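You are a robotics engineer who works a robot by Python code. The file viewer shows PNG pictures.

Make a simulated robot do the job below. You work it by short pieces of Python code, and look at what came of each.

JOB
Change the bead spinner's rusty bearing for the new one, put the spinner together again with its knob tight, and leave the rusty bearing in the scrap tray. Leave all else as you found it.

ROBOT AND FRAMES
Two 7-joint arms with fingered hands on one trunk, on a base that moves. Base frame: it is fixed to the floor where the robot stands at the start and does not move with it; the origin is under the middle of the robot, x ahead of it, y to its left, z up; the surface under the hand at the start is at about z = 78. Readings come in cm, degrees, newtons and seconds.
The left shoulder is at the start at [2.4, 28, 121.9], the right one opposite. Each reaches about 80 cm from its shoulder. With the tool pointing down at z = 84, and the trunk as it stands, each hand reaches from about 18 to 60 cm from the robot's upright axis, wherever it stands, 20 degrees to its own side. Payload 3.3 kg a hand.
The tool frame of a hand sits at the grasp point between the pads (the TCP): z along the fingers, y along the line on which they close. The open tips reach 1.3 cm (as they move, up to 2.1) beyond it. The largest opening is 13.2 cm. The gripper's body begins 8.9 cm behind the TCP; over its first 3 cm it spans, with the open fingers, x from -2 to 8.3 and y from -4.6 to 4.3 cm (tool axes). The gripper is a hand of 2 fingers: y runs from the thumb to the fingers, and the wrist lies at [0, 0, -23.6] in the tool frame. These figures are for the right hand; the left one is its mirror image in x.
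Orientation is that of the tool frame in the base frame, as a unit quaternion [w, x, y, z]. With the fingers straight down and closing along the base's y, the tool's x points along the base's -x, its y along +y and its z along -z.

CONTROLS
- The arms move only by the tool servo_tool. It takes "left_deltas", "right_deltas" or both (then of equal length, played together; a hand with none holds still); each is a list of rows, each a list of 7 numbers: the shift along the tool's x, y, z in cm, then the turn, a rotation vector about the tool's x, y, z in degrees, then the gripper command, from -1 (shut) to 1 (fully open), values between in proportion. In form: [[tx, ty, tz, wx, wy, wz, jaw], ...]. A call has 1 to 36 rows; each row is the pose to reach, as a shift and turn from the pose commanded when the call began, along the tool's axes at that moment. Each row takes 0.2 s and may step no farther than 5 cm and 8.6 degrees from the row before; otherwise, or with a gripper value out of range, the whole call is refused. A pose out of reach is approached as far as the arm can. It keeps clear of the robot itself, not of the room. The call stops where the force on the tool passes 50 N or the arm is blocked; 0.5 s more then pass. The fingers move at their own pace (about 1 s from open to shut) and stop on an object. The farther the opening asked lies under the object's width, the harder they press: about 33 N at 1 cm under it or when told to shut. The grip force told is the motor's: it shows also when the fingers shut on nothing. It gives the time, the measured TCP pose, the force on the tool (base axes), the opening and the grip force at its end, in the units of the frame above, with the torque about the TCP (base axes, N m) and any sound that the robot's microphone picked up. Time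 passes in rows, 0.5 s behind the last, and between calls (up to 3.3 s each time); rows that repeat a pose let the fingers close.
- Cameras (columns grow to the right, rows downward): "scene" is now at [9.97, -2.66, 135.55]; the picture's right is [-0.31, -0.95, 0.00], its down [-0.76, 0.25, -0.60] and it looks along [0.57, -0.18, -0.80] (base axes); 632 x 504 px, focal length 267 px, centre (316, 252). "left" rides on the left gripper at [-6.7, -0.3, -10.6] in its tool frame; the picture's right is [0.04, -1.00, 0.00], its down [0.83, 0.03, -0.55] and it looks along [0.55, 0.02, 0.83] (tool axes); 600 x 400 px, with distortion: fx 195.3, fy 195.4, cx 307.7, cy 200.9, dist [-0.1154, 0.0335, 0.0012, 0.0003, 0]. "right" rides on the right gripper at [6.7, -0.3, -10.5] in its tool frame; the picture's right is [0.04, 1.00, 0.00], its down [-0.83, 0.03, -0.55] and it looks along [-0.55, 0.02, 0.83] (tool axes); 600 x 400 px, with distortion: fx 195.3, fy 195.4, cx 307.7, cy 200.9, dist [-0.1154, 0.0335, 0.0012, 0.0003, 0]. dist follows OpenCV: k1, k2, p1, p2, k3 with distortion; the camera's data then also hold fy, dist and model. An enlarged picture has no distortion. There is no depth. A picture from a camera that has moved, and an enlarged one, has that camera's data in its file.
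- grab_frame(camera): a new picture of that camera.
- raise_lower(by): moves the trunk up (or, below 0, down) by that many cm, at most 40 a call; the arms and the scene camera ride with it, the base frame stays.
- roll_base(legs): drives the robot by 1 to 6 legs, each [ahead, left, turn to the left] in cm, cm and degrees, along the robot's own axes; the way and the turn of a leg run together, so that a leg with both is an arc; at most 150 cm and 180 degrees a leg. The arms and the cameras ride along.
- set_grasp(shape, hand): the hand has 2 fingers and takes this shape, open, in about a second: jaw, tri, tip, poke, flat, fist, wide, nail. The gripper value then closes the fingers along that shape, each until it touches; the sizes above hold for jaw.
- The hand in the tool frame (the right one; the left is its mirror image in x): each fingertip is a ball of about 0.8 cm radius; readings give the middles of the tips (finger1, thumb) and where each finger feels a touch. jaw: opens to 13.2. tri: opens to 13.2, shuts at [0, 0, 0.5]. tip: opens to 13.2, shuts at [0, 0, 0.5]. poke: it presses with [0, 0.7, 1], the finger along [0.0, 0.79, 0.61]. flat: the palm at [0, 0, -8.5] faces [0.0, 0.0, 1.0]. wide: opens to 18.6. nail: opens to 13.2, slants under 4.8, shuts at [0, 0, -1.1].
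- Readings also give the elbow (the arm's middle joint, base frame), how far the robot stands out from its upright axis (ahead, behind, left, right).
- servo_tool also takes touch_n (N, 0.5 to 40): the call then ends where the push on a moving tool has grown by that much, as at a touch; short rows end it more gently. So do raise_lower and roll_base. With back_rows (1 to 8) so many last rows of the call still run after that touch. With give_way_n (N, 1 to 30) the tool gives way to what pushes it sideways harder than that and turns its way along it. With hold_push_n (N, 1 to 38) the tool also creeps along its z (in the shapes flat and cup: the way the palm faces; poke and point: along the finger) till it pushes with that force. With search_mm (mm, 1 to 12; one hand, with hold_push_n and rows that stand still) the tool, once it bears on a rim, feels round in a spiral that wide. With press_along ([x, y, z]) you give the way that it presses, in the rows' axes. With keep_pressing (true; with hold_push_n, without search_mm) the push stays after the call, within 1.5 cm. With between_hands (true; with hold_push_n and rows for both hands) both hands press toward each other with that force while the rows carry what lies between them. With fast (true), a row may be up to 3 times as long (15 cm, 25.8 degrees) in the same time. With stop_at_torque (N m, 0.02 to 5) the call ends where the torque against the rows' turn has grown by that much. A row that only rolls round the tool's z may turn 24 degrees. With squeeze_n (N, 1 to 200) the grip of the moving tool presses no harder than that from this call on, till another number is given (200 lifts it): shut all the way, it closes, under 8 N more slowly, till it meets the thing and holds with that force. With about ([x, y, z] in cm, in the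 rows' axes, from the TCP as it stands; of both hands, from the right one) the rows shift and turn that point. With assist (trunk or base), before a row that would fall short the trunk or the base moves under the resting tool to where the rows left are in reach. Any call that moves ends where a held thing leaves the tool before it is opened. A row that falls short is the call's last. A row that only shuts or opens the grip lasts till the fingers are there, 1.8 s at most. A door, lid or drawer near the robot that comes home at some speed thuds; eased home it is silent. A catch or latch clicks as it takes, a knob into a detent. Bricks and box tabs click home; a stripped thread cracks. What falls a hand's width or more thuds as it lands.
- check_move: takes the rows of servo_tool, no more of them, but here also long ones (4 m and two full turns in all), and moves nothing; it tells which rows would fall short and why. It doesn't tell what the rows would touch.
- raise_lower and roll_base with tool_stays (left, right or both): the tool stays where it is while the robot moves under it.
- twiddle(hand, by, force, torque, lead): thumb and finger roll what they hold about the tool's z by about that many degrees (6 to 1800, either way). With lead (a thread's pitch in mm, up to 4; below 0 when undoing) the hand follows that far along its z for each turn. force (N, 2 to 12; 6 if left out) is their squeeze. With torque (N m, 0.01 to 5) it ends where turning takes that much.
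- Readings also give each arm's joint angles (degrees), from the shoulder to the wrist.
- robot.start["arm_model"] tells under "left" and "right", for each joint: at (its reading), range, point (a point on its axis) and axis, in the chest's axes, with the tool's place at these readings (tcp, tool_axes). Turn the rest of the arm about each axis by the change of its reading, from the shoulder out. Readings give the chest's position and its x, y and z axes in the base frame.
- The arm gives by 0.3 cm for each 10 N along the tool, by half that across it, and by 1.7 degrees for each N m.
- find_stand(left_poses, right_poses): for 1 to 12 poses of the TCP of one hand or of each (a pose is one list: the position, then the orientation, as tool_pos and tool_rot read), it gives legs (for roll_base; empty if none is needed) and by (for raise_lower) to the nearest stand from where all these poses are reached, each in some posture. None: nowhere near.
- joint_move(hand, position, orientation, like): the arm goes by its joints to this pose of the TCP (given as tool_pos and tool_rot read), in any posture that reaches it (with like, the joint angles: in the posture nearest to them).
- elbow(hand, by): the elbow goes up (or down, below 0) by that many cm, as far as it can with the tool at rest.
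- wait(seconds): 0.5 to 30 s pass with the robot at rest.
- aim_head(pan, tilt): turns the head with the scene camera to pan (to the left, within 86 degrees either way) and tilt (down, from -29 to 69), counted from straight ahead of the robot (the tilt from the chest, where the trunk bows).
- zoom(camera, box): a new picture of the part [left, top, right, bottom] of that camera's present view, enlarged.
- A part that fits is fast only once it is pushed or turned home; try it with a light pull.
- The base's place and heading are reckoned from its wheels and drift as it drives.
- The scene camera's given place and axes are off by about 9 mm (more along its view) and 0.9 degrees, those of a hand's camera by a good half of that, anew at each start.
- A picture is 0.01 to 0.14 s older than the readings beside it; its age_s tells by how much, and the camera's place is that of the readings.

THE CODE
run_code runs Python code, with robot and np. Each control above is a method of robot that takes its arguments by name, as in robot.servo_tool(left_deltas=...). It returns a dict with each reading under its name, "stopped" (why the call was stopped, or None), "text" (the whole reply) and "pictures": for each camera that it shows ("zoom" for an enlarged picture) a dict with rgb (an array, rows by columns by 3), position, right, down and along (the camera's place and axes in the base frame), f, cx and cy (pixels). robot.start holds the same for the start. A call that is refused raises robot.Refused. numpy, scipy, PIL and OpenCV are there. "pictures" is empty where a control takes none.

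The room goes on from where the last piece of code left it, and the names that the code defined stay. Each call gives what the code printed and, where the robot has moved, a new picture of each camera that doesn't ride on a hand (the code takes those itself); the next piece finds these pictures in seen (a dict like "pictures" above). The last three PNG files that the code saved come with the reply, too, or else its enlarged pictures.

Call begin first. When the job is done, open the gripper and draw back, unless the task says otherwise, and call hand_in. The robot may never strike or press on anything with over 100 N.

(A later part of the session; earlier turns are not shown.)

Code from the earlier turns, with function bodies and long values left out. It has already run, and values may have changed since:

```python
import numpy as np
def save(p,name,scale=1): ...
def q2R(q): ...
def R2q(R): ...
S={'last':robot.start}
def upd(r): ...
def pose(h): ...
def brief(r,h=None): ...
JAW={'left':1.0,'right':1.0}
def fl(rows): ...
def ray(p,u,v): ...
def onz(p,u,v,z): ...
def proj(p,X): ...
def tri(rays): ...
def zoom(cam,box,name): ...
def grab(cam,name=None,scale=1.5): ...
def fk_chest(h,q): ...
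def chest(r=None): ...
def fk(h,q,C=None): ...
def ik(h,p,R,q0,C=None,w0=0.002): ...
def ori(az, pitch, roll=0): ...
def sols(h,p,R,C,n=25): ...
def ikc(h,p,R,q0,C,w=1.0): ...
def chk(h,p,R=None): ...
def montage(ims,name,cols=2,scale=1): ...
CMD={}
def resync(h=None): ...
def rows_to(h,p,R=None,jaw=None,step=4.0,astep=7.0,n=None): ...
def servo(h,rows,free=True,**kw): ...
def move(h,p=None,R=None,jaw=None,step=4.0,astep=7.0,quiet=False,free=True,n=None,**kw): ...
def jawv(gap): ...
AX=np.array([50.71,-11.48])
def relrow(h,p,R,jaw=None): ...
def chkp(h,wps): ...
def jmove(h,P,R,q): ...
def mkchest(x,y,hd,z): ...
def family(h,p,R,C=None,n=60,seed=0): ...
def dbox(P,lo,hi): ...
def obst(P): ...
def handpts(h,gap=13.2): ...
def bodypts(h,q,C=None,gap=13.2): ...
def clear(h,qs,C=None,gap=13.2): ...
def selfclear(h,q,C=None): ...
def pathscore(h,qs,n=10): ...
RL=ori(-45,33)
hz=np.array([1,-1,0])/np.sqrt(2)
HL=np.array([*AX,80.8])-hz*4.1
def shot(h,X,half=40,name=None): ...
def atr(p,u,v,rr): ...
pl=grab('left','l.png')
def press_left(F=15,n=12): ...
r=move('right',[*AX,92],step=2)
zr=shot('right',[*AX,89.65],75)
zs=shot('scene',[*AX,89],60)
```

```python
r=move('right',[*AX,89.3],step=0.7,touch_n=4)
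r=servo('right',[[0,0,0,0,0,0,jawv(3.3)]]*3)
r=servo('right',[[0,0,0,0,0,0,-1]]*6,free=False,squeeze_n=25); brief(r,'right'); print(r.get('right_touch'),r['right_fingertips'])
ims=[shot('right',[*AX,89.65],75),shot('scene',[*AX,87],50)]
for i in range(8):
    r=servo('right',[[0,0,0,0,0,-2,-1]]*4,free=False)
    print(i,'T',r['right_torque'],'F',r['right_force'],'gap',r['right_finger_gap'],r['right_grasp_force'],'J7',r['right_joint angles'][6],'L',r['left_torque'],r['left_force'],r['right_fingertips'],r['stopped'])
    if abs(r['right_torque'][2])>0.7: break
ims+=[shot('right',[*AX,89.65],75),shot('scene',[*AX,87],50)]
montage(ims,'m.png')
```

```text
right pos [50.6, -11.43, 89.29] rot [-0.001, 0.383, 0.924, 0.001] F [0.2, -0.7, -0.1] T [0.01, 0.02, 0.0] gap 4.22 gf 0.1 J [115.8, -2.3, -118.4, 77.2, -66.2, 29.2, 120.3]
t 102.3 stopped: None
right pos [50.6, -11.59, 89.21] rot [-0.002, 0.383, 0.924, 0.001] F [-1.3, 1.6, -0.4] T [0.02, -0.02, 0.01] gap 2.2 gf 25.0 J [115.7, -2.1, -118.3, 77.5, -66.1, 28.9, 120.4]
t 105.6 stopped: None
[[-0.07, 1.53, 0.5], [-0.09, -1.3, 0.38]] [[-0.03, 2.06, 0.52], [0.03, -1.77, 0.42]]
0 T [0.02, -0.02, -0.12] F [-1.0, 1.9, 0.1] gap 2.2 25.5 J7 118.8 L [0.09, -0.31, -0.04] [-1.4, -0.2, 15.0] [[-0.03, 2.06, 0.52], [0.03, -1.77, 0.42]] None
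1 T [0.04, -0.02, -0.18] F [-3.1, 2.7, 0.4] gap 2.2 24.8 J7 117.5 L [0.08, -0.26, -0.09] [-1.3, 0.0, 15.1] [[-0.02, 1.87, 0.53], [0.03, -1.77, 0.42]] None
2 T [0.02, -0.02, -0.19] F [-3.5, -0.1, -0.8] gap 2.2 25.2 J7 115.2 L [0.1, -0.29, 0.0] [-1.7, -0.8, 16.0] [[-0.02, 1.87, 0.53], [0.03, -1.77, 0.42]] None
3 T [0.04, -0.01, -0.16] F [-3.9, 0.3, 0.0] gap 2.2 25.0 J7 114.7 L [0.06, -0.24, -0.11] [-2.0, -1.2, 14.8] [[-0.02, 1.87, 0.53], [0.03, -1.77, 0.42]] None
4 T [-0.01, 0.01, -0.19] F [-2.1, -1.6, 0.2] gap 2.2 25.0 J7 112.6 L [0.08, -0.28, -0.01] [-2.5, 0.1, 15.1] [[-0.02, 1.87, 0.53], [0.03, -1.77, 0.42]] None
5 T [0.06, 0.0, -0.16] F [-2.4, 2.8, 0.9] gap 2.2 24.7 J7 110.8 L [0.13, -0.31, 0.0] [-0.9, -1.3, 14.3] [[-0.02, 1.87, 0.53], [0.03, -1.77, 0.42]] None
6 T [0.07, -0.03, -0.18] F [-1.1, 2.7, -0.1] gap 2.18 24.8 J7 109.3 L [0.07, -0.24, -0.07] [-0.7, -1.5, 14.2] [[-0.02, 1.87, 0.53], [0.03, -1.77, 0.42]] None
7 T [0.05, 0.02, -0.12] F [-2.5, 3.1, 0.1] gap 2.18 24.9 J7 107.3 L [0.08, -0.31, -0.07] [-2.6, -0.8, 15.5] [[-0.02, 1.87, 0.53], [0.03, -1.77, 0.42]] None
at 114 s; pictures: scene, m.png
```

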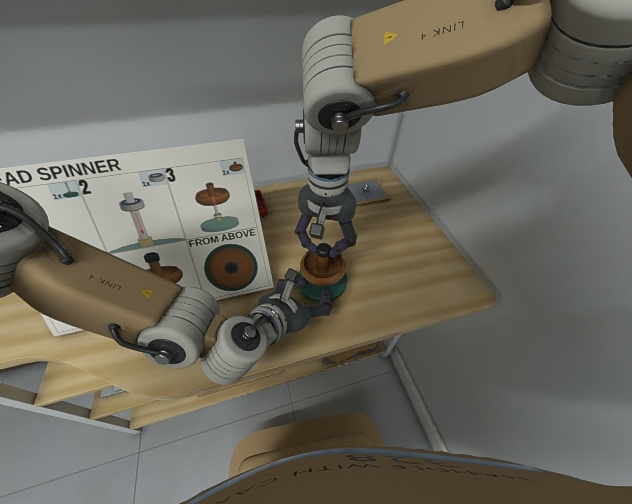

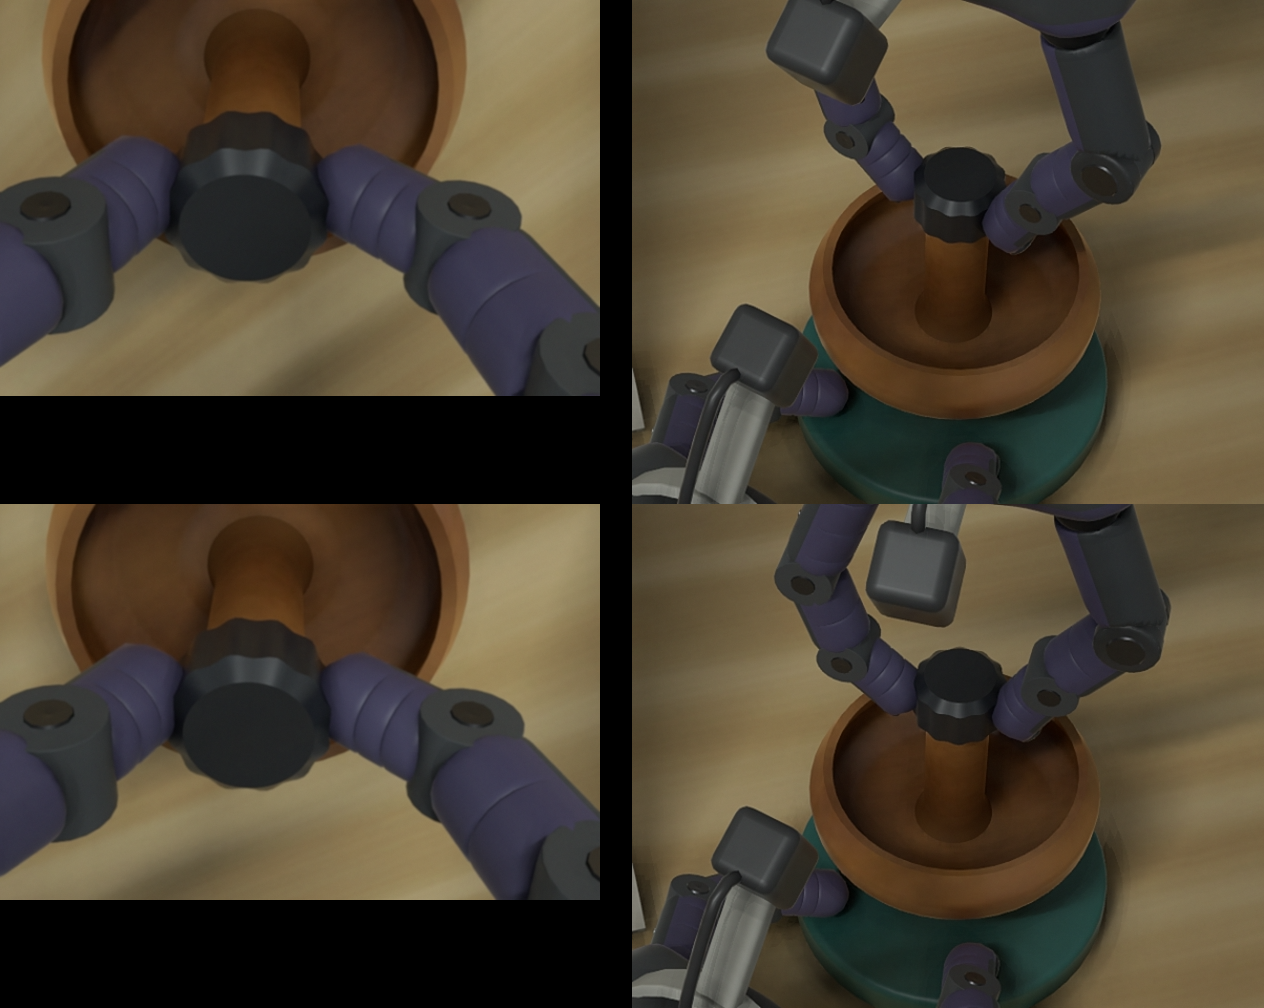

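```python
turned=16
for i in range(12):
    st=6 if i<4 else 15
    r=servo('right',[[0,0,-0.125*st/360,0,0,-st,-1]]*4,free=False); turned+=st
    print(turned,'T',r['right_torque'],'F',r['right_force'],'z',r['right_tool_pos'],'gap',r['right_finger_gap'],'J7',r['right_joint angles'][6],'L',r['left_torque'][2],r['left_force'],r['stopped'])
    if abs(r['right_torque'][2])>0.5 or np.linalg.norm(r['right_force'])>12: break
ims=[shot('right',[*AX,89.65],75),shot('scene',[*AX,87],50),shot('left',[*AX,87],100)]
montage(ims,'m.png')
```

```text
22 T [0.04, 0.02, -0.03] F [-2.2, 1.7, -0.9] z [50.64, -11.47, 89.17] gap 2.18 J7 102.0 L -0.14 [-1.5, -0.8, 15.2] None
28 T [0.05, 0.05, -0.03] F [-4.0, 1.4, 0.0] z [50.66, -11.49, 89.16] gap 2.21 J7 96.2 L -0.07 [-1.8, -0.2, 15.6] None
34 T [0.03, 0.04, -0.03] F [-2.4, 2.0, -2.6] z [50.66, -11.57, 89.17] gap 2.21 J7 90.9 L -0.1 [-0.7, 0.1, 15.5] None
40 T [0.05, -0.01, 0.03] F [-2.3, 0.2, -2.1] z [50.67, -11.58, 89.18] gap 2.21 J7 85.4 L -0.09 [-2.3, 0.2, 14.9] None
55 T [-0.02, 0.0, 0.03] F [-1.3, 0.2, -2.5] z [50.68, -11.72, 89.28] gap 2.22 J7 72.0 L 0.03 [-1.1, -1.0, 15.3] None
70 T [0.04, 0.03, -0.05] F [-1.3, -2.9, -2.4] z [50.72, -11.75, 89.29] gap 2.22 J7 58.9 L -0.07 [-2.8, 1.0, 15.8] None
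85 T [0.01, 0.01, -0.05] F [0.2, -3.4, -1.9] z [50.74, -11.63, 89.13] gap 2.22 J7 43.6 L 0.0 [0.8, 0.4, 15.0] None
100 T [0.01, 0.01, -0.03] F [0.3, -3.6, -2.5] z [50.79, -11.66, 89.15] gap 2.22 J7 28.2 L 0.02 [0.5, 1.5, 14.6] None
115 T [-0.01, -0.02, -0.02] F [1.6, -3.7, -2.6] z [50.77, -11.82, 89.2] gap 2.22 J7 13.2 L -0.03 [0.7, 0.3, 13.2] None
130 T [0.0, -0.02, -0.05] F [2.6, -3.3, -3.5] z [50.75, -11.78, 89.21] gap 2.22 J7 -1.4 L 0.0 [-0.8, 2.6, 15.3] None
145 T [-0.01, 0.05, -0.03] F [3.7, -3.8, -3.0] z [50.76, -11.59, 89.17] gap 2.22 J7 -16.5 L 0.02 [-1.4, 2.5, 15.5] None
160 T [-0.02, -0.03, -0.03] F [3.3, -2.2, -3.0] z [50.8, -11.58, 89.19] gap 2.21 J7 -31.3 L -0.01 [-1.7, 3.3, 15.7] None
at 127 s; pictures: scene, m.png
```

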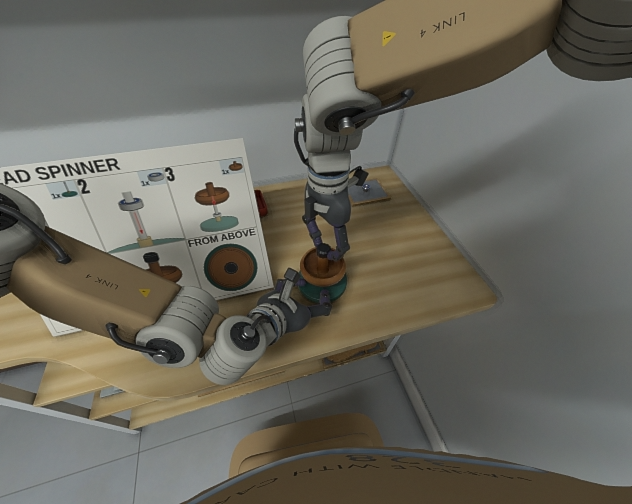

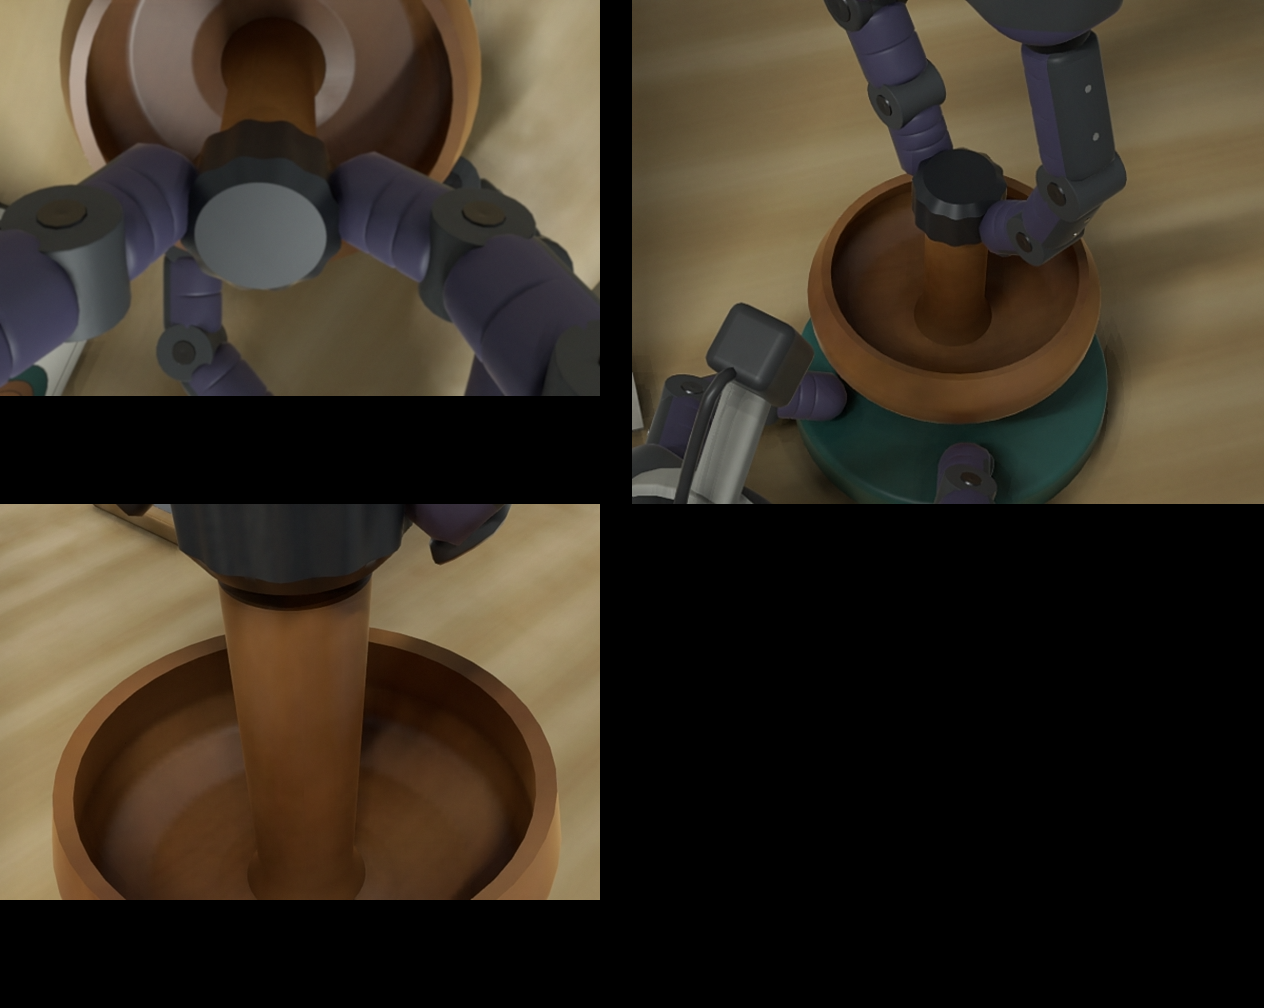

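```python
def roll_rows(ang,lead_cm,jaw,st=12):
    n=int(np.ceil(abs(ang)/st)); return [[0,0,lead_cm*ang/360*i/n,0,0,ang*i/n,jaw] for i in range(1,n+1)]
def pulltest(d=0.3):
    z0=S['last']['right_tool_pos'][2]; P0=CMD['right']
    f0=S['last']['right_force'][2]
    r=servo('right',[[0,0,-d*i/3,0,0,0,-1] for i in (1,2,3)]+[[0,0,-d,0,0,0,-1]]*3,free=False)
    f1=r['right_force'][2]; print('pull: Fz',f0,'->',f1,'z',z0,'->',r['right_tool_pos'][2],'gap',r['right_finger_gap'],r['stopped'])
    return f1
r=servo('right',roll_rows(-110,0.125,-1)+[[0,0,-0.125*110/360,0,0,-110,-1]]*3,free=False); turned+=110; brief(r,'right')
f=pulltest(0.15)
ims=[shot('right',[*AX,89.65],75),shot('left',[*AX,88],50)]
montage(ims,'m.png')
```

```text
right pos [50.69, -11.14, 89.44] rot [0.001, 0.923, 0.386, 0.003] F [3.7, 4.2, -1.6] T [-0.04, 0.04, 0.0] gap 2.15 gf 25.4 J [122.7, -5.3, -130.0, 81.9, -50.8, 34.9, -141.1]
t 130.1 stopped: None
pull: Fz -1.6 -> -5.9 z 89.44 -> 89.49 gap 2.11 None
at 131 s; pictures: scene, m.png
```

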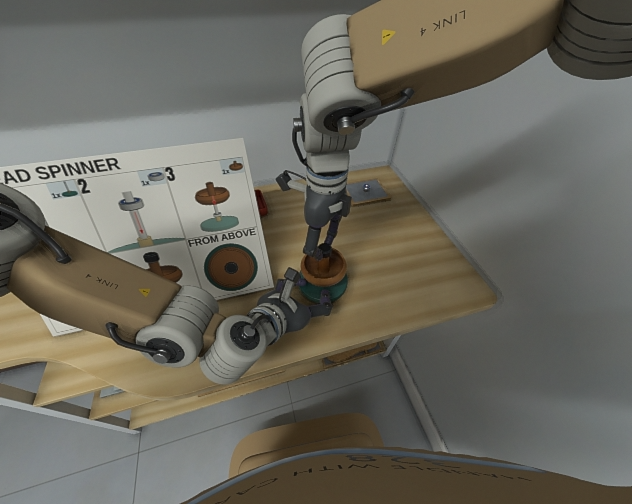

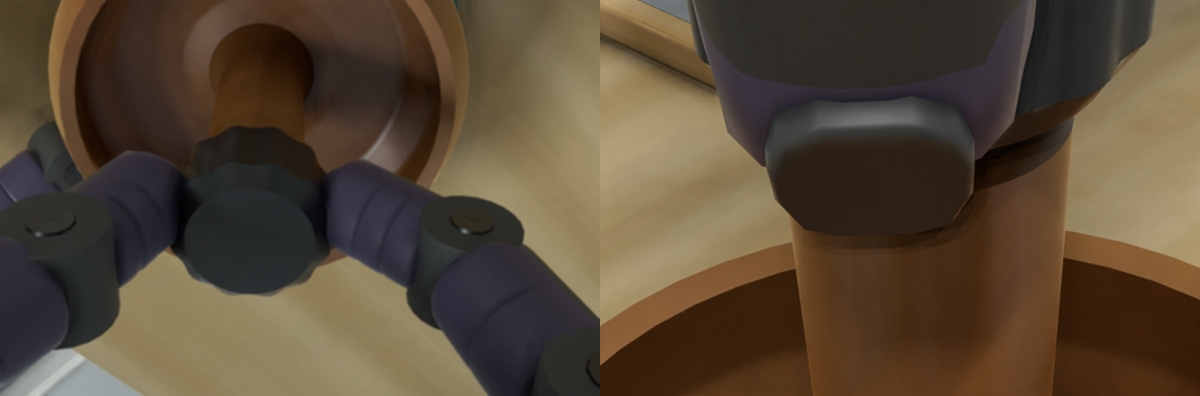

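```python
ZK=89.3
def stroke_off(sq=15):
    global turned
    servo('right',[[0,0,0.15,0,0,0,-1]]*2,free=False)
    servo('right',[[0,0,0,0,0,0,jawv(3.9)]]*4,free=False)
    servo('right',roll_rows(270,0,jawv(3.9),st=20)+[[0,0,0,0,0,270,jawv(3.9)]])
    z=ZK+0.125*turned/360
    r=move('right',[*AX,z],ori(0,90,45),quiet=True); r=move('right',[*AX,z],ori(0,90,45),quiet=True)
    im=shot('left',[*AX,88],50)
    servo('right',[[0,0,0,0,0,0,jawv(3.0)]]*2,free=False)
    r=servo('right',[[0,0,0,0,0,0,-1]]*4,free=False,squeeze_n=sq); print('grip',r['right_tool_pos'],r['right_force'],r['right_finger_gap'],r['right_fingertips'])
    r=servo('right',roll_rows(-270,0.125,-1)+[[0,0,-0.125*270/360,0,0,-270,-1]]*3,free=False); turned+=270; brief(r,'right')
    f0=r['right_force'][2]; f=pulltest(0.15); print('turned',turned,'left',S['last']['left_force'])
    return f0,f,im
ims=[]
for k in range(3):
    f0,f,im=stroke_off(); ims.append(im)
    if f>-2.0 and f-f0>-2.0: print('free?'); break
ims.append(shot('right',[*AX,89.65],75)); montage(ims,'m.png')
```

```text
grip [50.82, -11.63, 89.53] [1.8, -0.3, 0.0] 2.7 [[-0.05, 1.9, 0.47], [-0.04, -2.06, 0.28]]
right pos [50.53, -11.68, 89.53] rot [-0.001, 0.923, 0.385, -0.002] F [-3.7, -1.8, 0.6] T [0.0, -0.03, -0.03] gap 2.66 gf 14.5 J [122.6, -5.2, -130.5, 81.3, -50.8, 35.9, -141.6]
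t 146.8 stopped: None
pull: Fz 0.6 -> -1.4 z 89.53 -> 89.55 gap 2.64 None
turned 540 left [-2.0, 1.9, 15.7]
grip [50.58, -11.44, 89.39] [-0.8, -0.2, 0.0] 2.28 [[-0.03, 1.89, 0.5], [-0.01, -2.0, 0.46]]
right pos [50.61, -11.5, 89.49] rot [0.0, 0.923, 0.385, -0.001] F [-1.8, 0.5, 0.2] T [0.02, -0.02, 0.0] gap 2.18 gf 15.3 J [122.6, -5.4, -130.6, 81.4, -50.6, 35.8, -141.4]
t 161.9 stopped: None
pull: Fz 0.2 -> -3.5 z 89.49 -> 89.53 gap 2.18 None
turned 810 left [-0.8, 2.2, 14.8]
grip [50.76, -11.38, 89.74] [0.5, -0.1, 0.6] 2.6 [[-0.01, 1.77, 0.43], [0.04, -2.02, 0.35]]
right pos [50.6, -11.57, 89.79] rot [0.001, 0.924, 0.383, -0.001] F [-0.5, -2.0, 1.2] T [0.03, -0.01, -0.01] gap 2.49 gf 15.6 J [123.3, -5.4, -130.4, 81.2, -51.0, 36.5, -141.4]
t 177.4 stopped: None
pull: Fz 1.2 -> -2.2 z 89.79 -> 89.82 gap 2.49 None
turned 1080 left [-1.7, 2.3, 14.3]
at 179 s; pictures: scene, m.png
```

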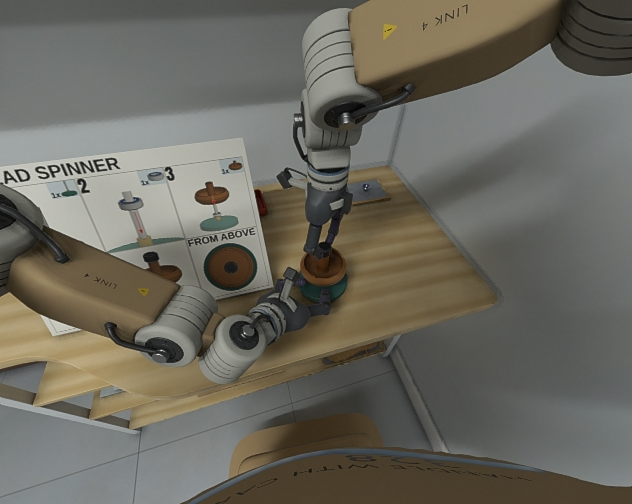

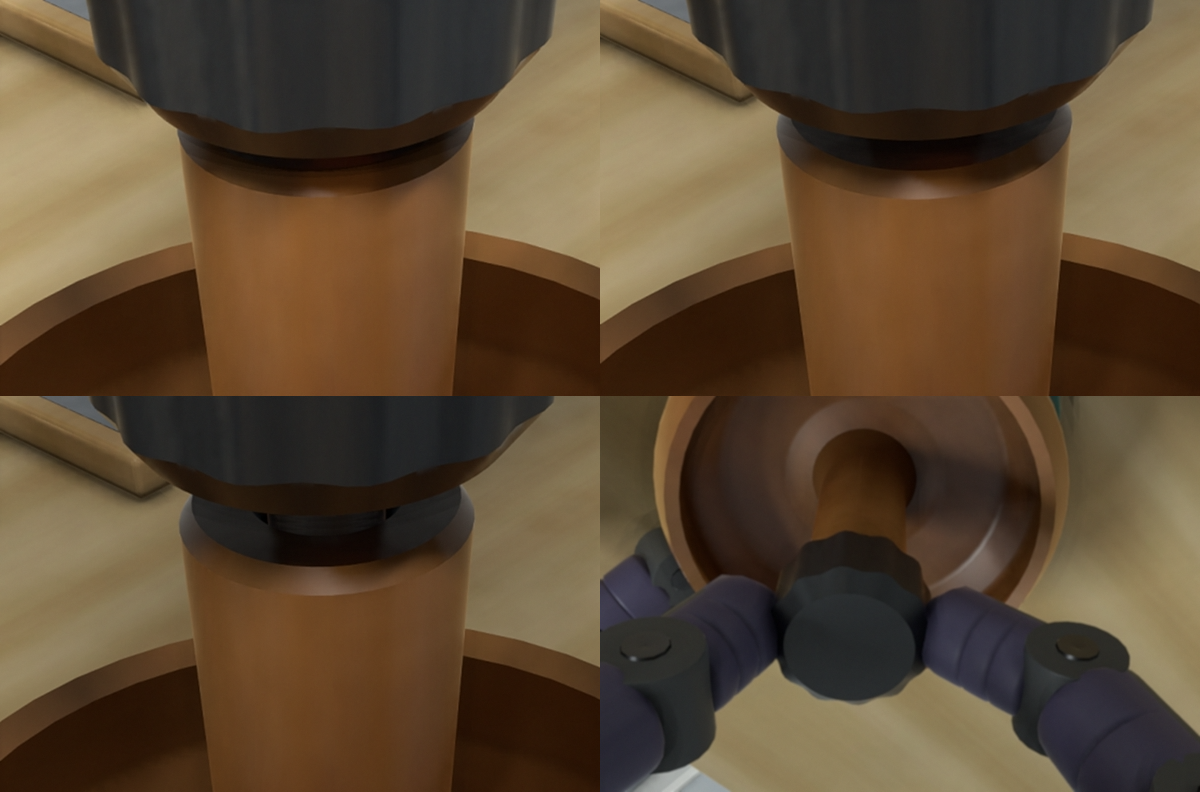

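```python
PITCH=0.2
def stroke_off(sq=15,back=0.15):
    global turned
    servo('right',[[0,0,back,0,0,0,-1]]*2,free=False)
    servo('right',[[0,0,0,0,0,0,jawv(3.9)]]*4,free=False)
    servo('right',roll_rows(270,0,jawv(3.9),st=20)+[[0,0,0,0,0,270,jawv(3.9)]])
    z=ZK+PITCH*turned/360
    r=move('right',[*AX,z],ori(0,90,45),quiet=True); r=move('right',[*AX,z],ori(0,90,45),quiet=True)
    im=shot('left',[*AX,88],60)
    servo('right',[[0,0,0,0,0,0,jawv(3.0)]]*2,free=False)
    r=servo('right',[[0,0,0,0,0,0,-1]]*4,free=False,squeeze_n=sq); print('grip',r['right_tool_pos'],r['right_force'],r['right_finger_gap'],r['right_fingertips'])
    r=servo('right',roll_rows(-270,PITCH,-1)+[[0,0,-PITCH*270/360,0,0,-270,-1]]*3,free=False); turned+=270; brief(r,'right')
    f0=r['right_force'][2]; f=pulltest(0.25); print('turned',turned,'left',S['last']['left_force'])
    return f0,f,im
ims=[]
for k in range(3):
    f0,f,im=stroke_off(back=0.15 if k==0 else 0.25); ims.append(im)
    if f>-2.5: print('free?'); break
ims.append(shot('right',[*AX,89.65],75)); montage(ims,'m.png')
```

```text
grip [50.72, -11.62, 89.84] [-1.0, -0.5, 0.4] 2.09 [[0.01, 1.92, 0.57], [0.0, -2.04, 0.58]]
right pos [50.51, -11.45, 89.88] rot [0.002, 0.924, 0.382, -0.001] F [-0.9, -0.3, -0.3] T [0.01, 0.01, 0.02] gap 2.13 gf 15.1 J [124.0, -5.6, -131.4, 82.0, -49.3, 36.8, -140.2]
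t 192.9 stopped: None
pull: Fz -0.3 -> 0.0 z 89.88 -> 90.33 gap 2.13 None
turned 1350 left [-0.1, 0.9, 14.7]
free?
at 194 s; pictures: scene, m.png
```

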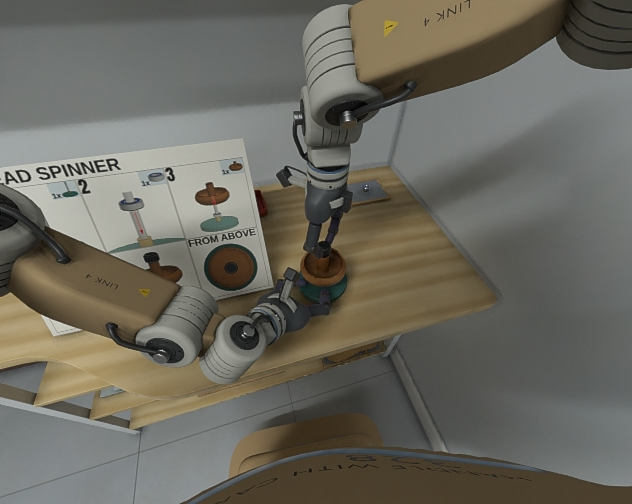

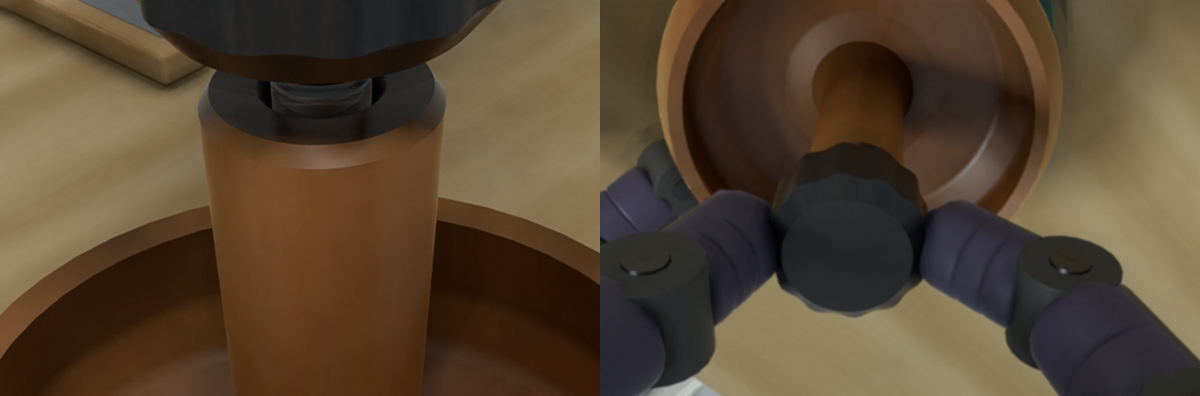

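```python
r=move('right',CMD['right'][0]+[0,0,2.5],step=0.4,touch_n=4)
ims=[shot('left',[*AX,89],90),shot('scene',[*AX,90],40)]
r=move('right',[*AX,95],quiet=True)
servo('right',roll_rows(225,0,-1,st=12)); r=move('right',[*AX,95],ori(0,90,0))
zk=shot('right',CMD['right'][0],75); ims+=[zk,shot('scene',[*AX,90],50)]
montage(ims,'m.png')
for P_ in ([43,-23,80],[55,-24,84],[43,-23,92]):
    q,e=ik('right',np.array(P_,float),ori(0,90,0),S['last']['right_joint angles']); print(q.round(),e,clear('right',[q],gap=3))
```

```text
right pos [50.75, -11.46, 92.82] rot [0.002, 0.925, 0.381, -0.001] F [0.5, 0.0, 0.5] T [-0.01, -0.01, -0.02] gap 2.13 gf 14.9 J [127.5, -5.6, -130.7, 81.2, -50.6, 40.6, -141.0]
t 196.1 stopped: None
right pos [50.51, -11.48, 95.02] rot [-0.002, -0.001, 1.0, -0.001] F [-0.1, 0.6, 0.2] T [0.03, -0.01, 0.01] gap 2.14 gf 15.2 J [123.3, -2.9, -117.5, 75.4, -69.8, 37.0, 72.6]
t 201.2 stopped: None
[ 109.   21. -126.  108.  -57.    6.   79.] 0.0015605935123781667 {'table': (0.6, 0), 'board': (19.2, 4), 'spinner': (4.2, 4), 'wall': (2.6, 17), 'back': (41.0, 14), 'shelf': (24.0, 15)}
[ 109.    9. -131.   69.  -59.   29.   58.] 0.0003978182724685512 {'table': (4.6, 0), 'board': (17.6, 4), 'spinner': (3.6, 4), 'wall': (8.6, 17), 'back': (29.0, 14), 'shelf': (14.0, 15)}
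[ 125.   24. -118.  112.  -66.   23.   80.] 0.001388087905269258 {'table': (12.5, 0), 'board': (23.1, 2), 'spinner': (8.7, 0), 'wall': (1.6, 17), 'back': (41.0, 14), 'shelf': (21.1, 14)}
at 201 s; pictures: scene, m.png
```

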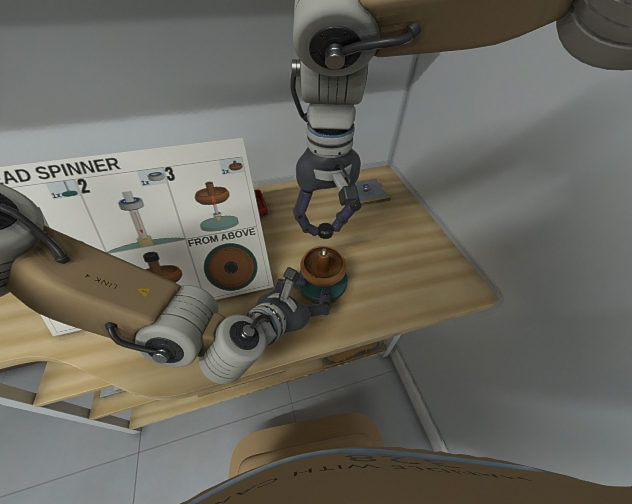

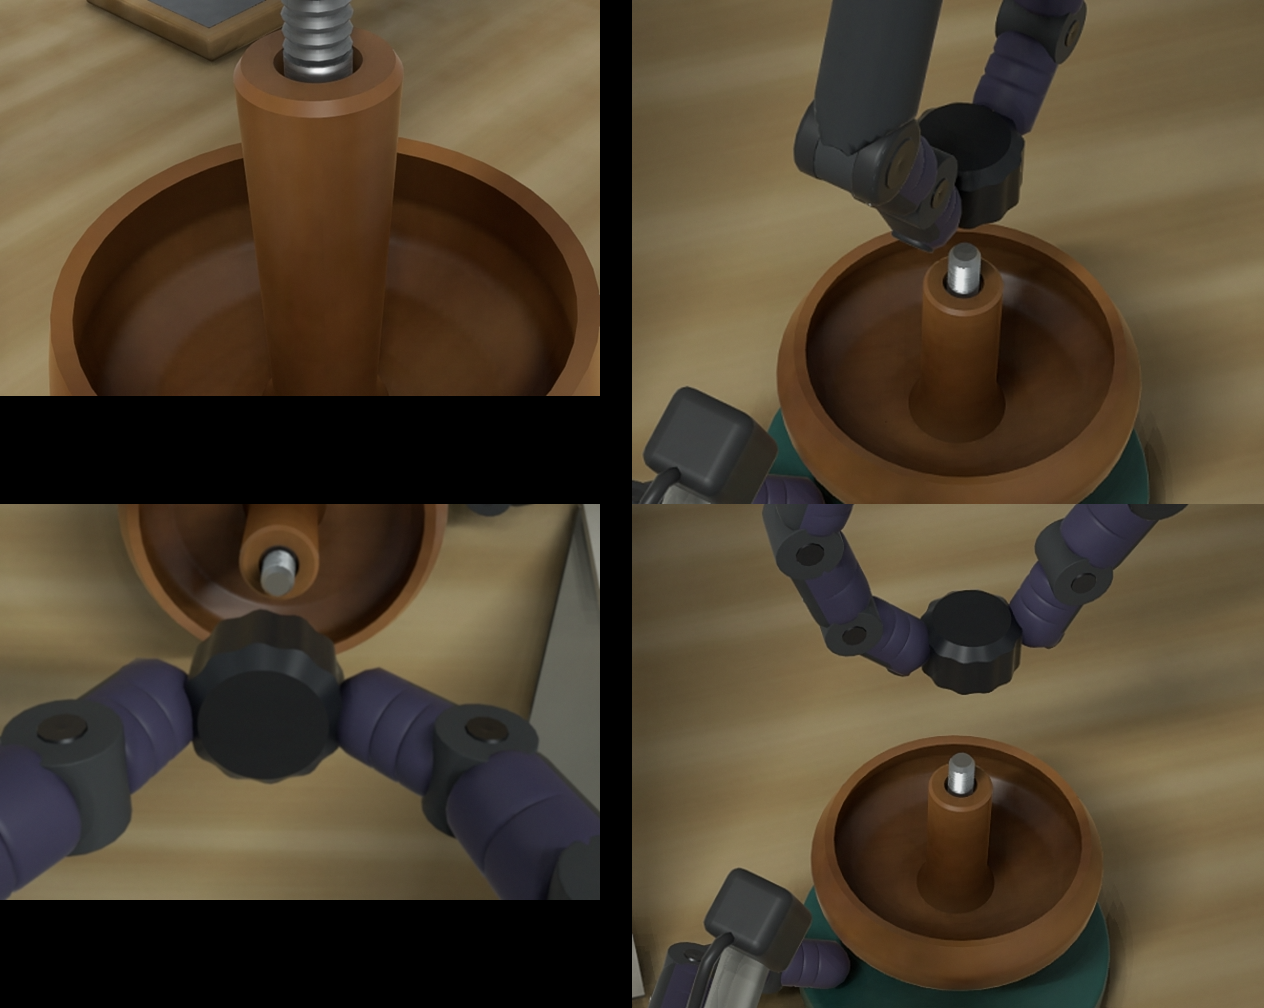

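```python
KP=np.array([59,-22.]); 
chkp('right',[([55,-22,94],ori(0,90)),([*KP,84],ori(0,90)),([*KP,79.4],ori(0,90))])
r=move('right',[55,-22,94],step=3); print(r['right_elbow'])
r=move('right',[*KP,81.5],step=3); print(r['right_elbow'],r['stands out'])
r=move('right',[*KP,79],step=0.2,touch_n=2); print(r.get('right_touch'))
montage([shot('right',CMD['right'][0],75),shot('scene',[*KP,80],40)],'m.png')
```

```text
every row is in reach
right fingertips at the last pose, as now bent (base frame): [[59.0, -20.1, 78.9], [59.0, -23.9, 78.9]]
right pos [54.87, -22.0, 94.14] rot [-0.002, -0.003, 1.0, 0.001] F [-0.1, 0.0, 0.3] T [0.03, 0.0, 0.0] gap 2.14 gf 14.8 J [121.8, 6.3, -127.5, 69.4, -68.6, 38.9, 55.9]
t 202.6 stopped: None
[34.89, -31.37, 127.35]
right pos [59.11, -22.02, 81.51] rot [0.002, -0.002, 1.0, -0.001] F [-0.1, -0.5, 0.0] T [0.0, -0.01, 0.01] gap 2.14 gf 14.7 J [100.3, -2.8, -132.6, 42.6, -63.7, 35.8, 46.1]
t 204.4 stopped: None
[38.05, -26.87, 116.62] [57.4, 30.6, 34.7, 34.1]
right pos [59.28, -22.08, 79.75] rot [0.002, -0.002, 1.0, -0.001] F [-0.3, 0.2, -0.7] T [-0.01, 0.03, 0.02] gap 2.14 gf 15.1 J [97.8, -3.2, -133.0, 41.1, -62.3, 34.9, 46.3]
t 207.2 stopped: stopped in row 12 (right hand): the force on the tool changed by as much as was asked; the commanded pose now lies on the row's line, as far along as the tool got
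[[-0.06, 1.37, 0.53], [0.0, -1.4, 0.48]]
at 207 s; pictures: scene, m.png
```

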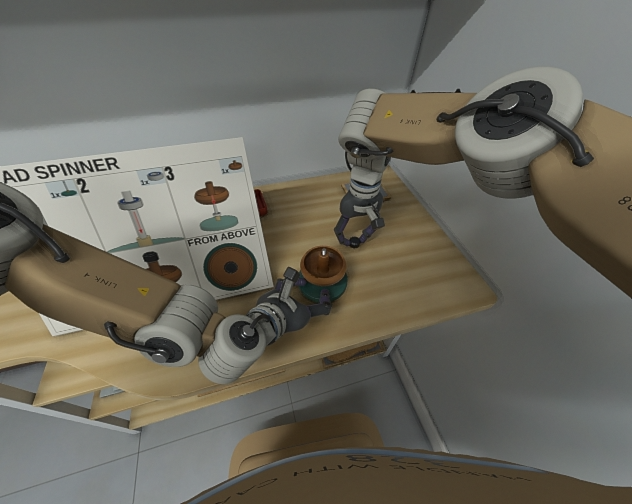

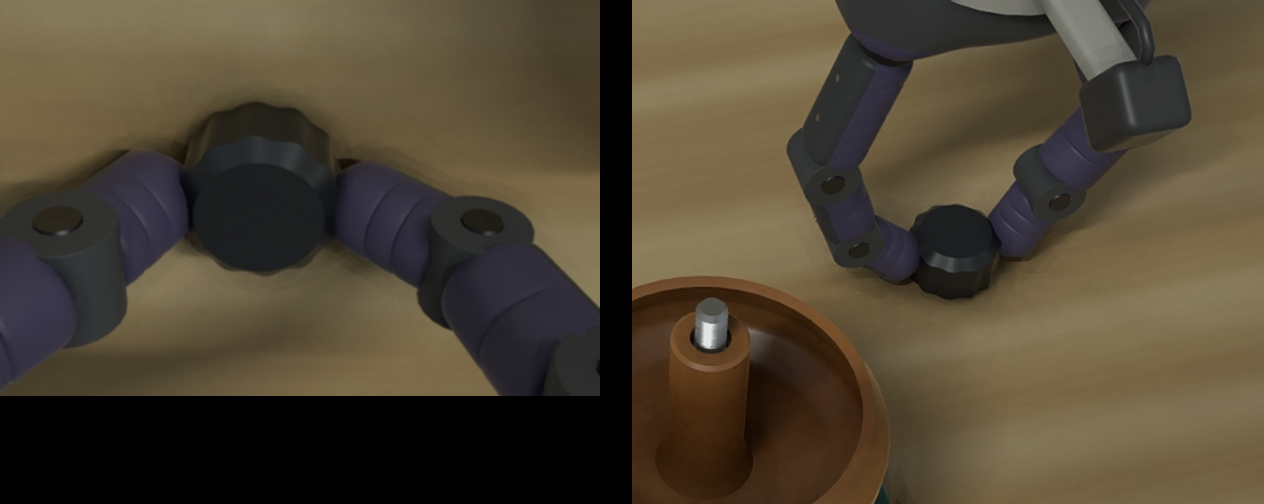

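```python
r=servo('right',[[0,0,0,0,0,0,-1]]*6,hold_push_n=2); brief(r,'right'); print(r.get('right_touch'),r['right_fingertips'])
KNOB_SET=pose('right'); zk_set=shot('right',CMD['right'][0],75)
r=servo('right',[[0,0,-0.05,0,0,0,jawv(3.0)]]*3+[[0,0,-0.05,0,0,0,jawv(4.2)]]*3,free=False)
im=shot('right',CMD['right'][0],75)
r=move('right',CMD['right'][0]+[0,0,4],step=1)
im2=shot('right',[*KP,79.6],75)
r=move('right',[56,-21,94],step=3)
r=move('right',[*AX,93],ori(0,90,45),step=3)
montage([zk_set,im,im2,shot('scene',[54,-17,82],60)],'m.png')
```

```text
right pos [59.3, -22.05, 79.7] rot [0.002, -0.002, 1.0, -0.001] F [-0.5, 0.0, 2.8] T [0.03, 0.01, 0.03] gap 2.15 gf 15.4 J [97.7, -3.3, -133.2, 40.8, -62.2, 35.0, 46.3]
t 208.5 stopped: None
[[-0.02, 1.38, 0.54], [0.05, -1.39, 0.52]] [[0.01, 1.92, 0.57], [-0.05, -1.88, 0.42]]
right pos [59.01, -22.1, 83.62] rot [0.003, -0.001, 1.0, -0.001] F [-0.3, 0.6, -0.6] T [0.01, 0.04, 0.04] gap 4.09 gf 0.1 J [103.1, -1.7, -130.5, 45.0, -66.3, 35.4, 45.8]
t 212.3 stopped: None
right pos [55.95, -21.12, 93.82] rot [0.0, -0.002, 1.0, 0.0] F [0.4, -0.2, -0.6] T [0.03, 0.0, 0.03] gap 4.09 gf 0.2 J [118.6, 3.1, -124.2, 61.0, -74.3, 38.2, 50.4]
t 214.3 stopped: None
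right pos [50.53, -11.26, 93.16] rot [0.0, 0.386, 0.923, 0.001] F [0.3, 0.0, 0.5] T [-0.04, 0.01, 0.0] gap 4.09 gf 0.0 J [119.3, -2.0, -114.6, 76.0, -71.6, 31.9, 118.2]
t 216.2 stopped: None
at 216 s; pictures: scene, m.png
```

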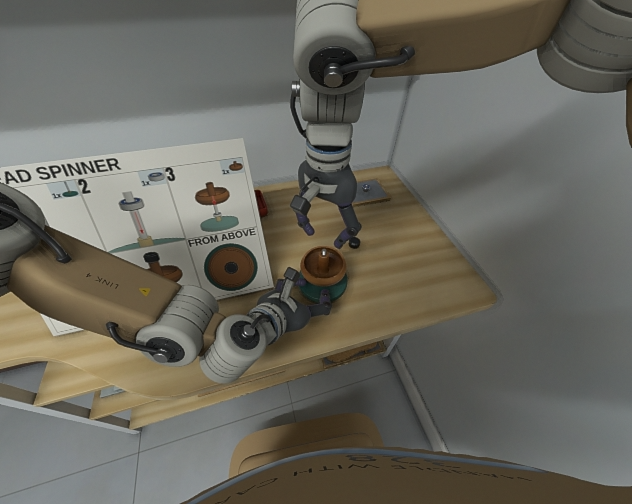

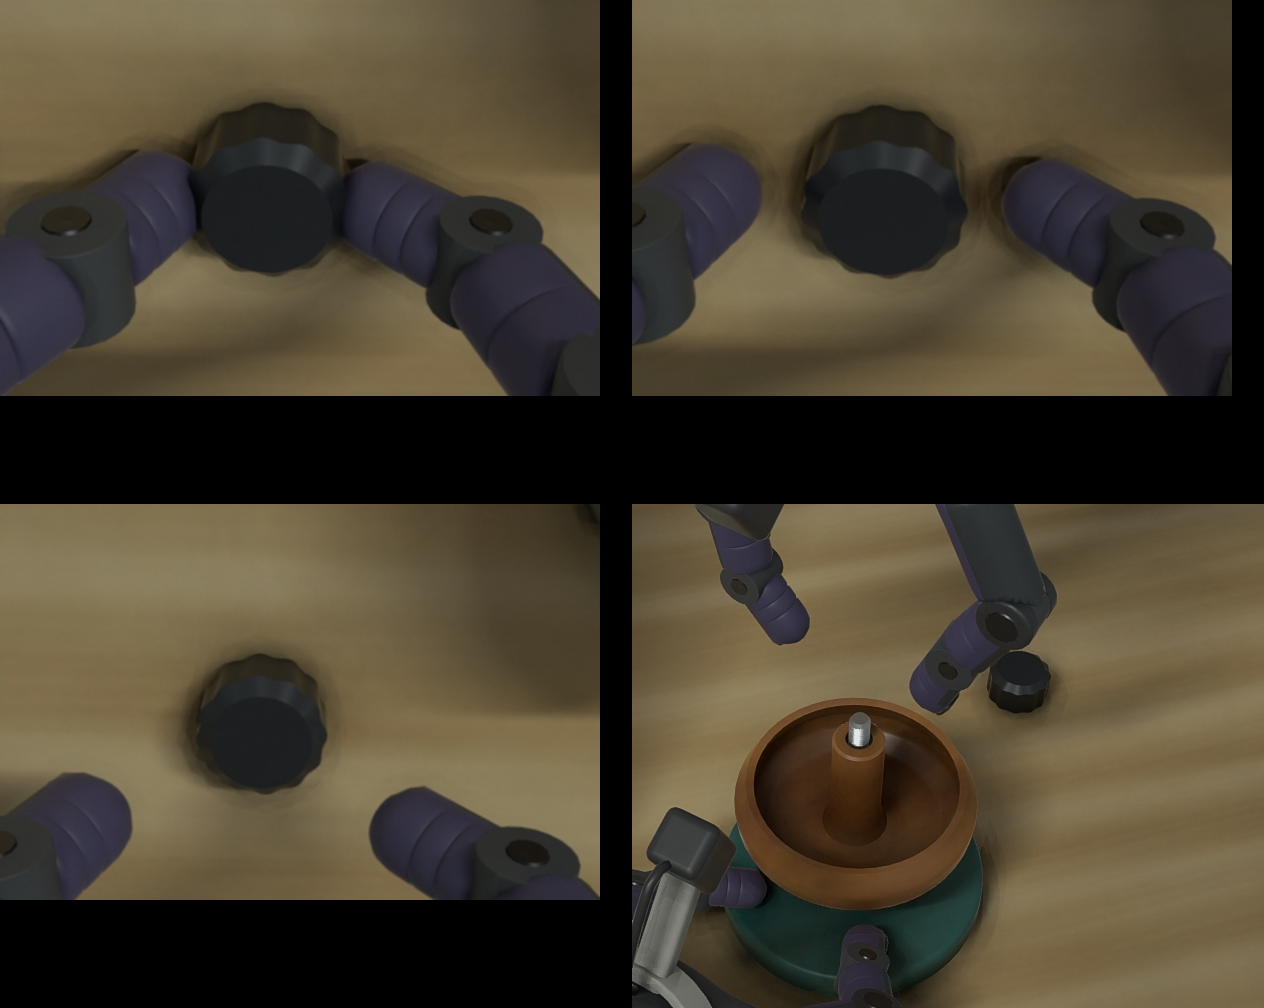

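```python
r=move('right',[*AX,92],ori(0,90,0),jaw=jawv(3.6),quiet=True); r=move('right',[*AX,92],ori(0,90,0))
r=move('right',[*AX,87.3],step=0.8,touch_n=4)
im0=shot('right',[*AX,87.3],90)
servo('right',[[0,0,0,0,0,0,jawv(2.5)]]*3,free=False)
r=servo('right',[[0,0,0,0,0,0,-1]]*5,free=False,squeeze_n=25); brief(r,'right'); print(r.get('right_touch'),r['right_fingertips'])
BOWL_GRIP=pose('right'); im1=shot('right',[*AX,87.3],90)
r=move('right',CMD['right'][0]+[0,0,1.5],step=0.3,touch_n=8,free=False); r=upd(robot.wait(seconds=1)); brief(r)
montage([im0,im1,shot('left',[*AX,84],150),shot('scene',[*AX,85],50)],'m.png')
```

```text
right pos [50.69, -11.36, 92.06] rot [-0.002, 0.002, 1.0, 0.003] F [-0.6, 0.5, 0.0] T [-0.01, 0.02, -0.02] gap 3.65 gf 0.2 J [122.5, -3.5, -123.6, 78.7, -60.4, 36.4, 78.3]
t 218.4 stopped: None
right pos [50.69, -11.22, 87.26] rot [-0.002, 0.002, 1.0, 0.003] F [0.5, 0.4, -0.5] T [0.0, 0.03, -0.01] gap 3.65 gf 0.1 J [116.2, -3.8, -124.6, 78.6, -58.2, 30.3, 79.2]
t 220.8 stopped: None
right pos [50.69, -11.26, 87.25] rot [-0.002, 0.002, 1.0, 0.003] F [0.0, -1.6, 0.0] T [-0.01, 0.0, 0.0] gap 1.74 gf 24.7 J [116.2, -3.7, -124.6, 78.7, -58.2, 30.3, 79.2]
t 224.2 stopped: None
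[[0.05, 0.87, 0.45], [0.03, -1.08, 0.46]] [[-0.06, 1.33, 0.48], [0.03, -1.61, 0.37]]
right pos [50.67, -11.49, 88.72] rot [-0.002, 0.002, 1.0, 0.002] F [0.3, -0.4, 0.5] T [0.01, 0.0, 0.0] gap 1.75 gf 25.2 J [118.0, -3.5, -123.9, 78.6, -59.4, 32.0, 78.7]
t 225.6 stopped: None
left pos [47.93, -8.48, 80.55] rot [0.443, 0.331, 0.812, -0.187] F [-1.8, 2.1, 15.4] T [-0.22, 0.07, -0.02] gap 3.89 gf 0.9 J [87.6, 2.9, -132.6, 110.3, 4.8, -61.1, -156.8]
right pos [50.67, -11.49, 88.72] rot [-0.002, 0.002, 1.0, 0.003] F [-0.8, -2.4, -0.4] T [0.02, 0.02, -0.01] gap 1.74 gf 24.9 J [118.0, -3.5, -123.9, 78.6, -59.4, 32.0, 78.7]
t 226.6 stopped: None
at 227 s; pictures: scene, m.png
```

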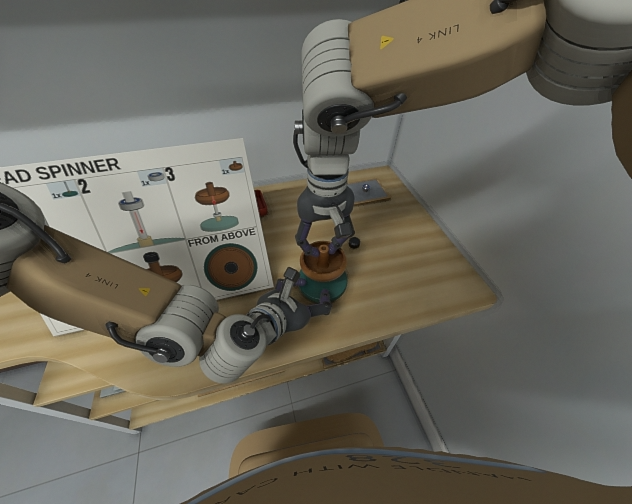

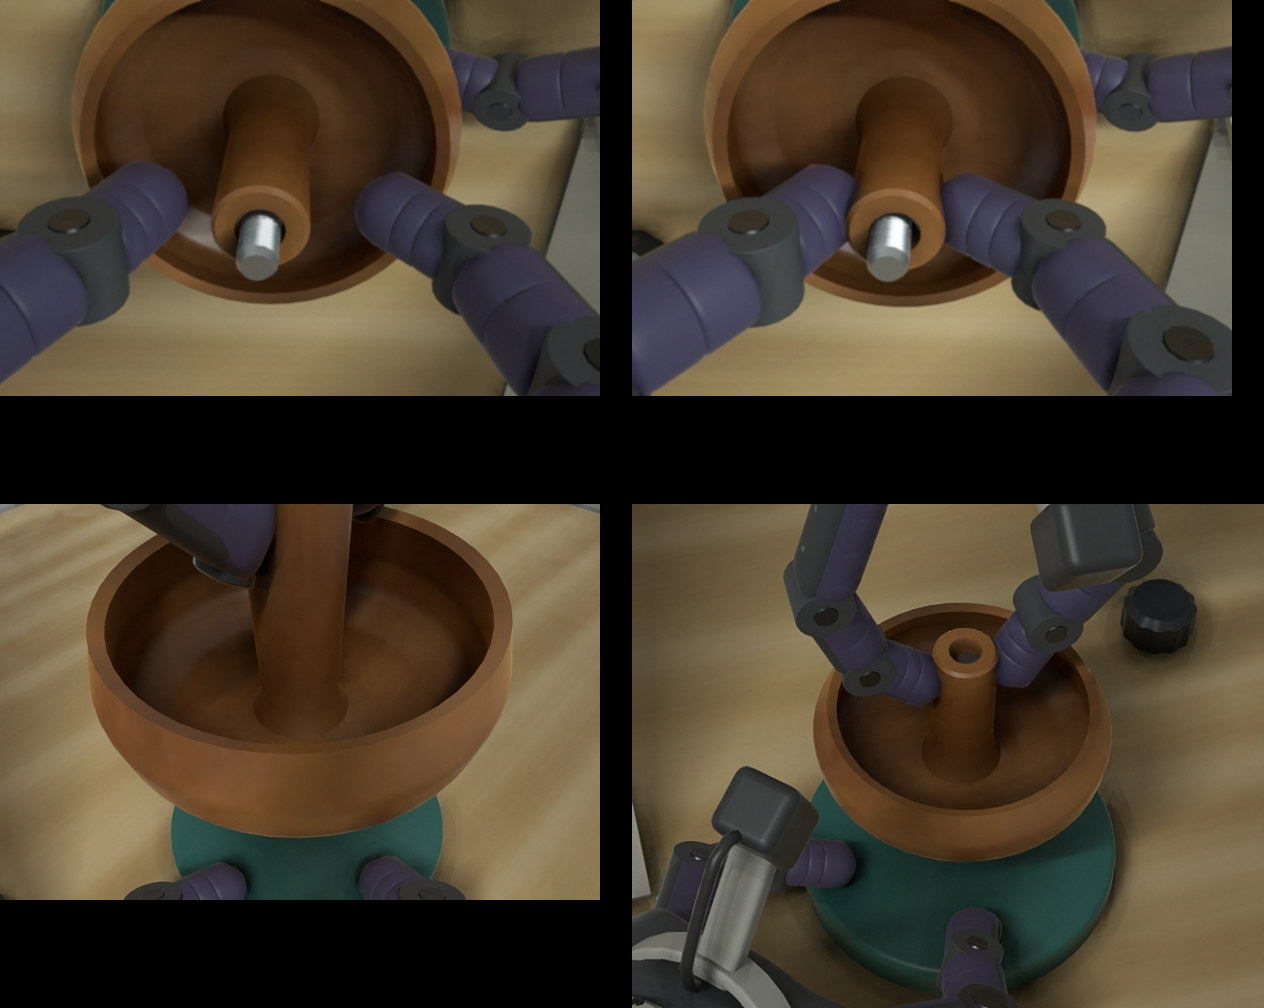

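```python
P0=CMD['right'][0].copy(); print(P0)
ims=[]
r=move('right',[P0[0],P0[1]-0.08,92],step=0.5,touch_n=6,free=False); ims.append(shot('left',[*AX,84],150))
r=move('right',[P0[0],P0[1]-0.08,96.5],step=0.5,touch_n=6,free=False); ims.append(shot('left',[*AX,85],170))
zbowl_ref=shot('right',CMD['right'][0],110); BOWL_UP=pose('right')
ims+=[zbowl_ref,shot('scene',[*AX,88],60)]
montage(ims,'m.png')
```

```text
[ 50.70714286 -11.44285714  88.79428571]
right pos [50.75, -11.47, 91.95] rot [-0.002, 0.002, 1.0, 0.003] F [-0.5, 0.4, -1.0] T [-0.02, 0.0, -0.05] gap 1.74 gf 24.7 J [121.8, -3.3, -122.5, 78.1, -61.8, 35.8, 77.4]
t 228.4 stopped: None
right pos [50.61, -11.52, 96.5] rot [-0.002, 0.002, 1.0, 0.003] F [0.4, 0.2, -0.6] T [-0.03, 0.01, 0.0] gap 1.74 gf 25.3 J [128.7, -4.1, -123.8, 76.7, -62.3, 43.5, 76.1]
t 230.8 stopped: None
at 231 s; pictures: scene, m.png
```

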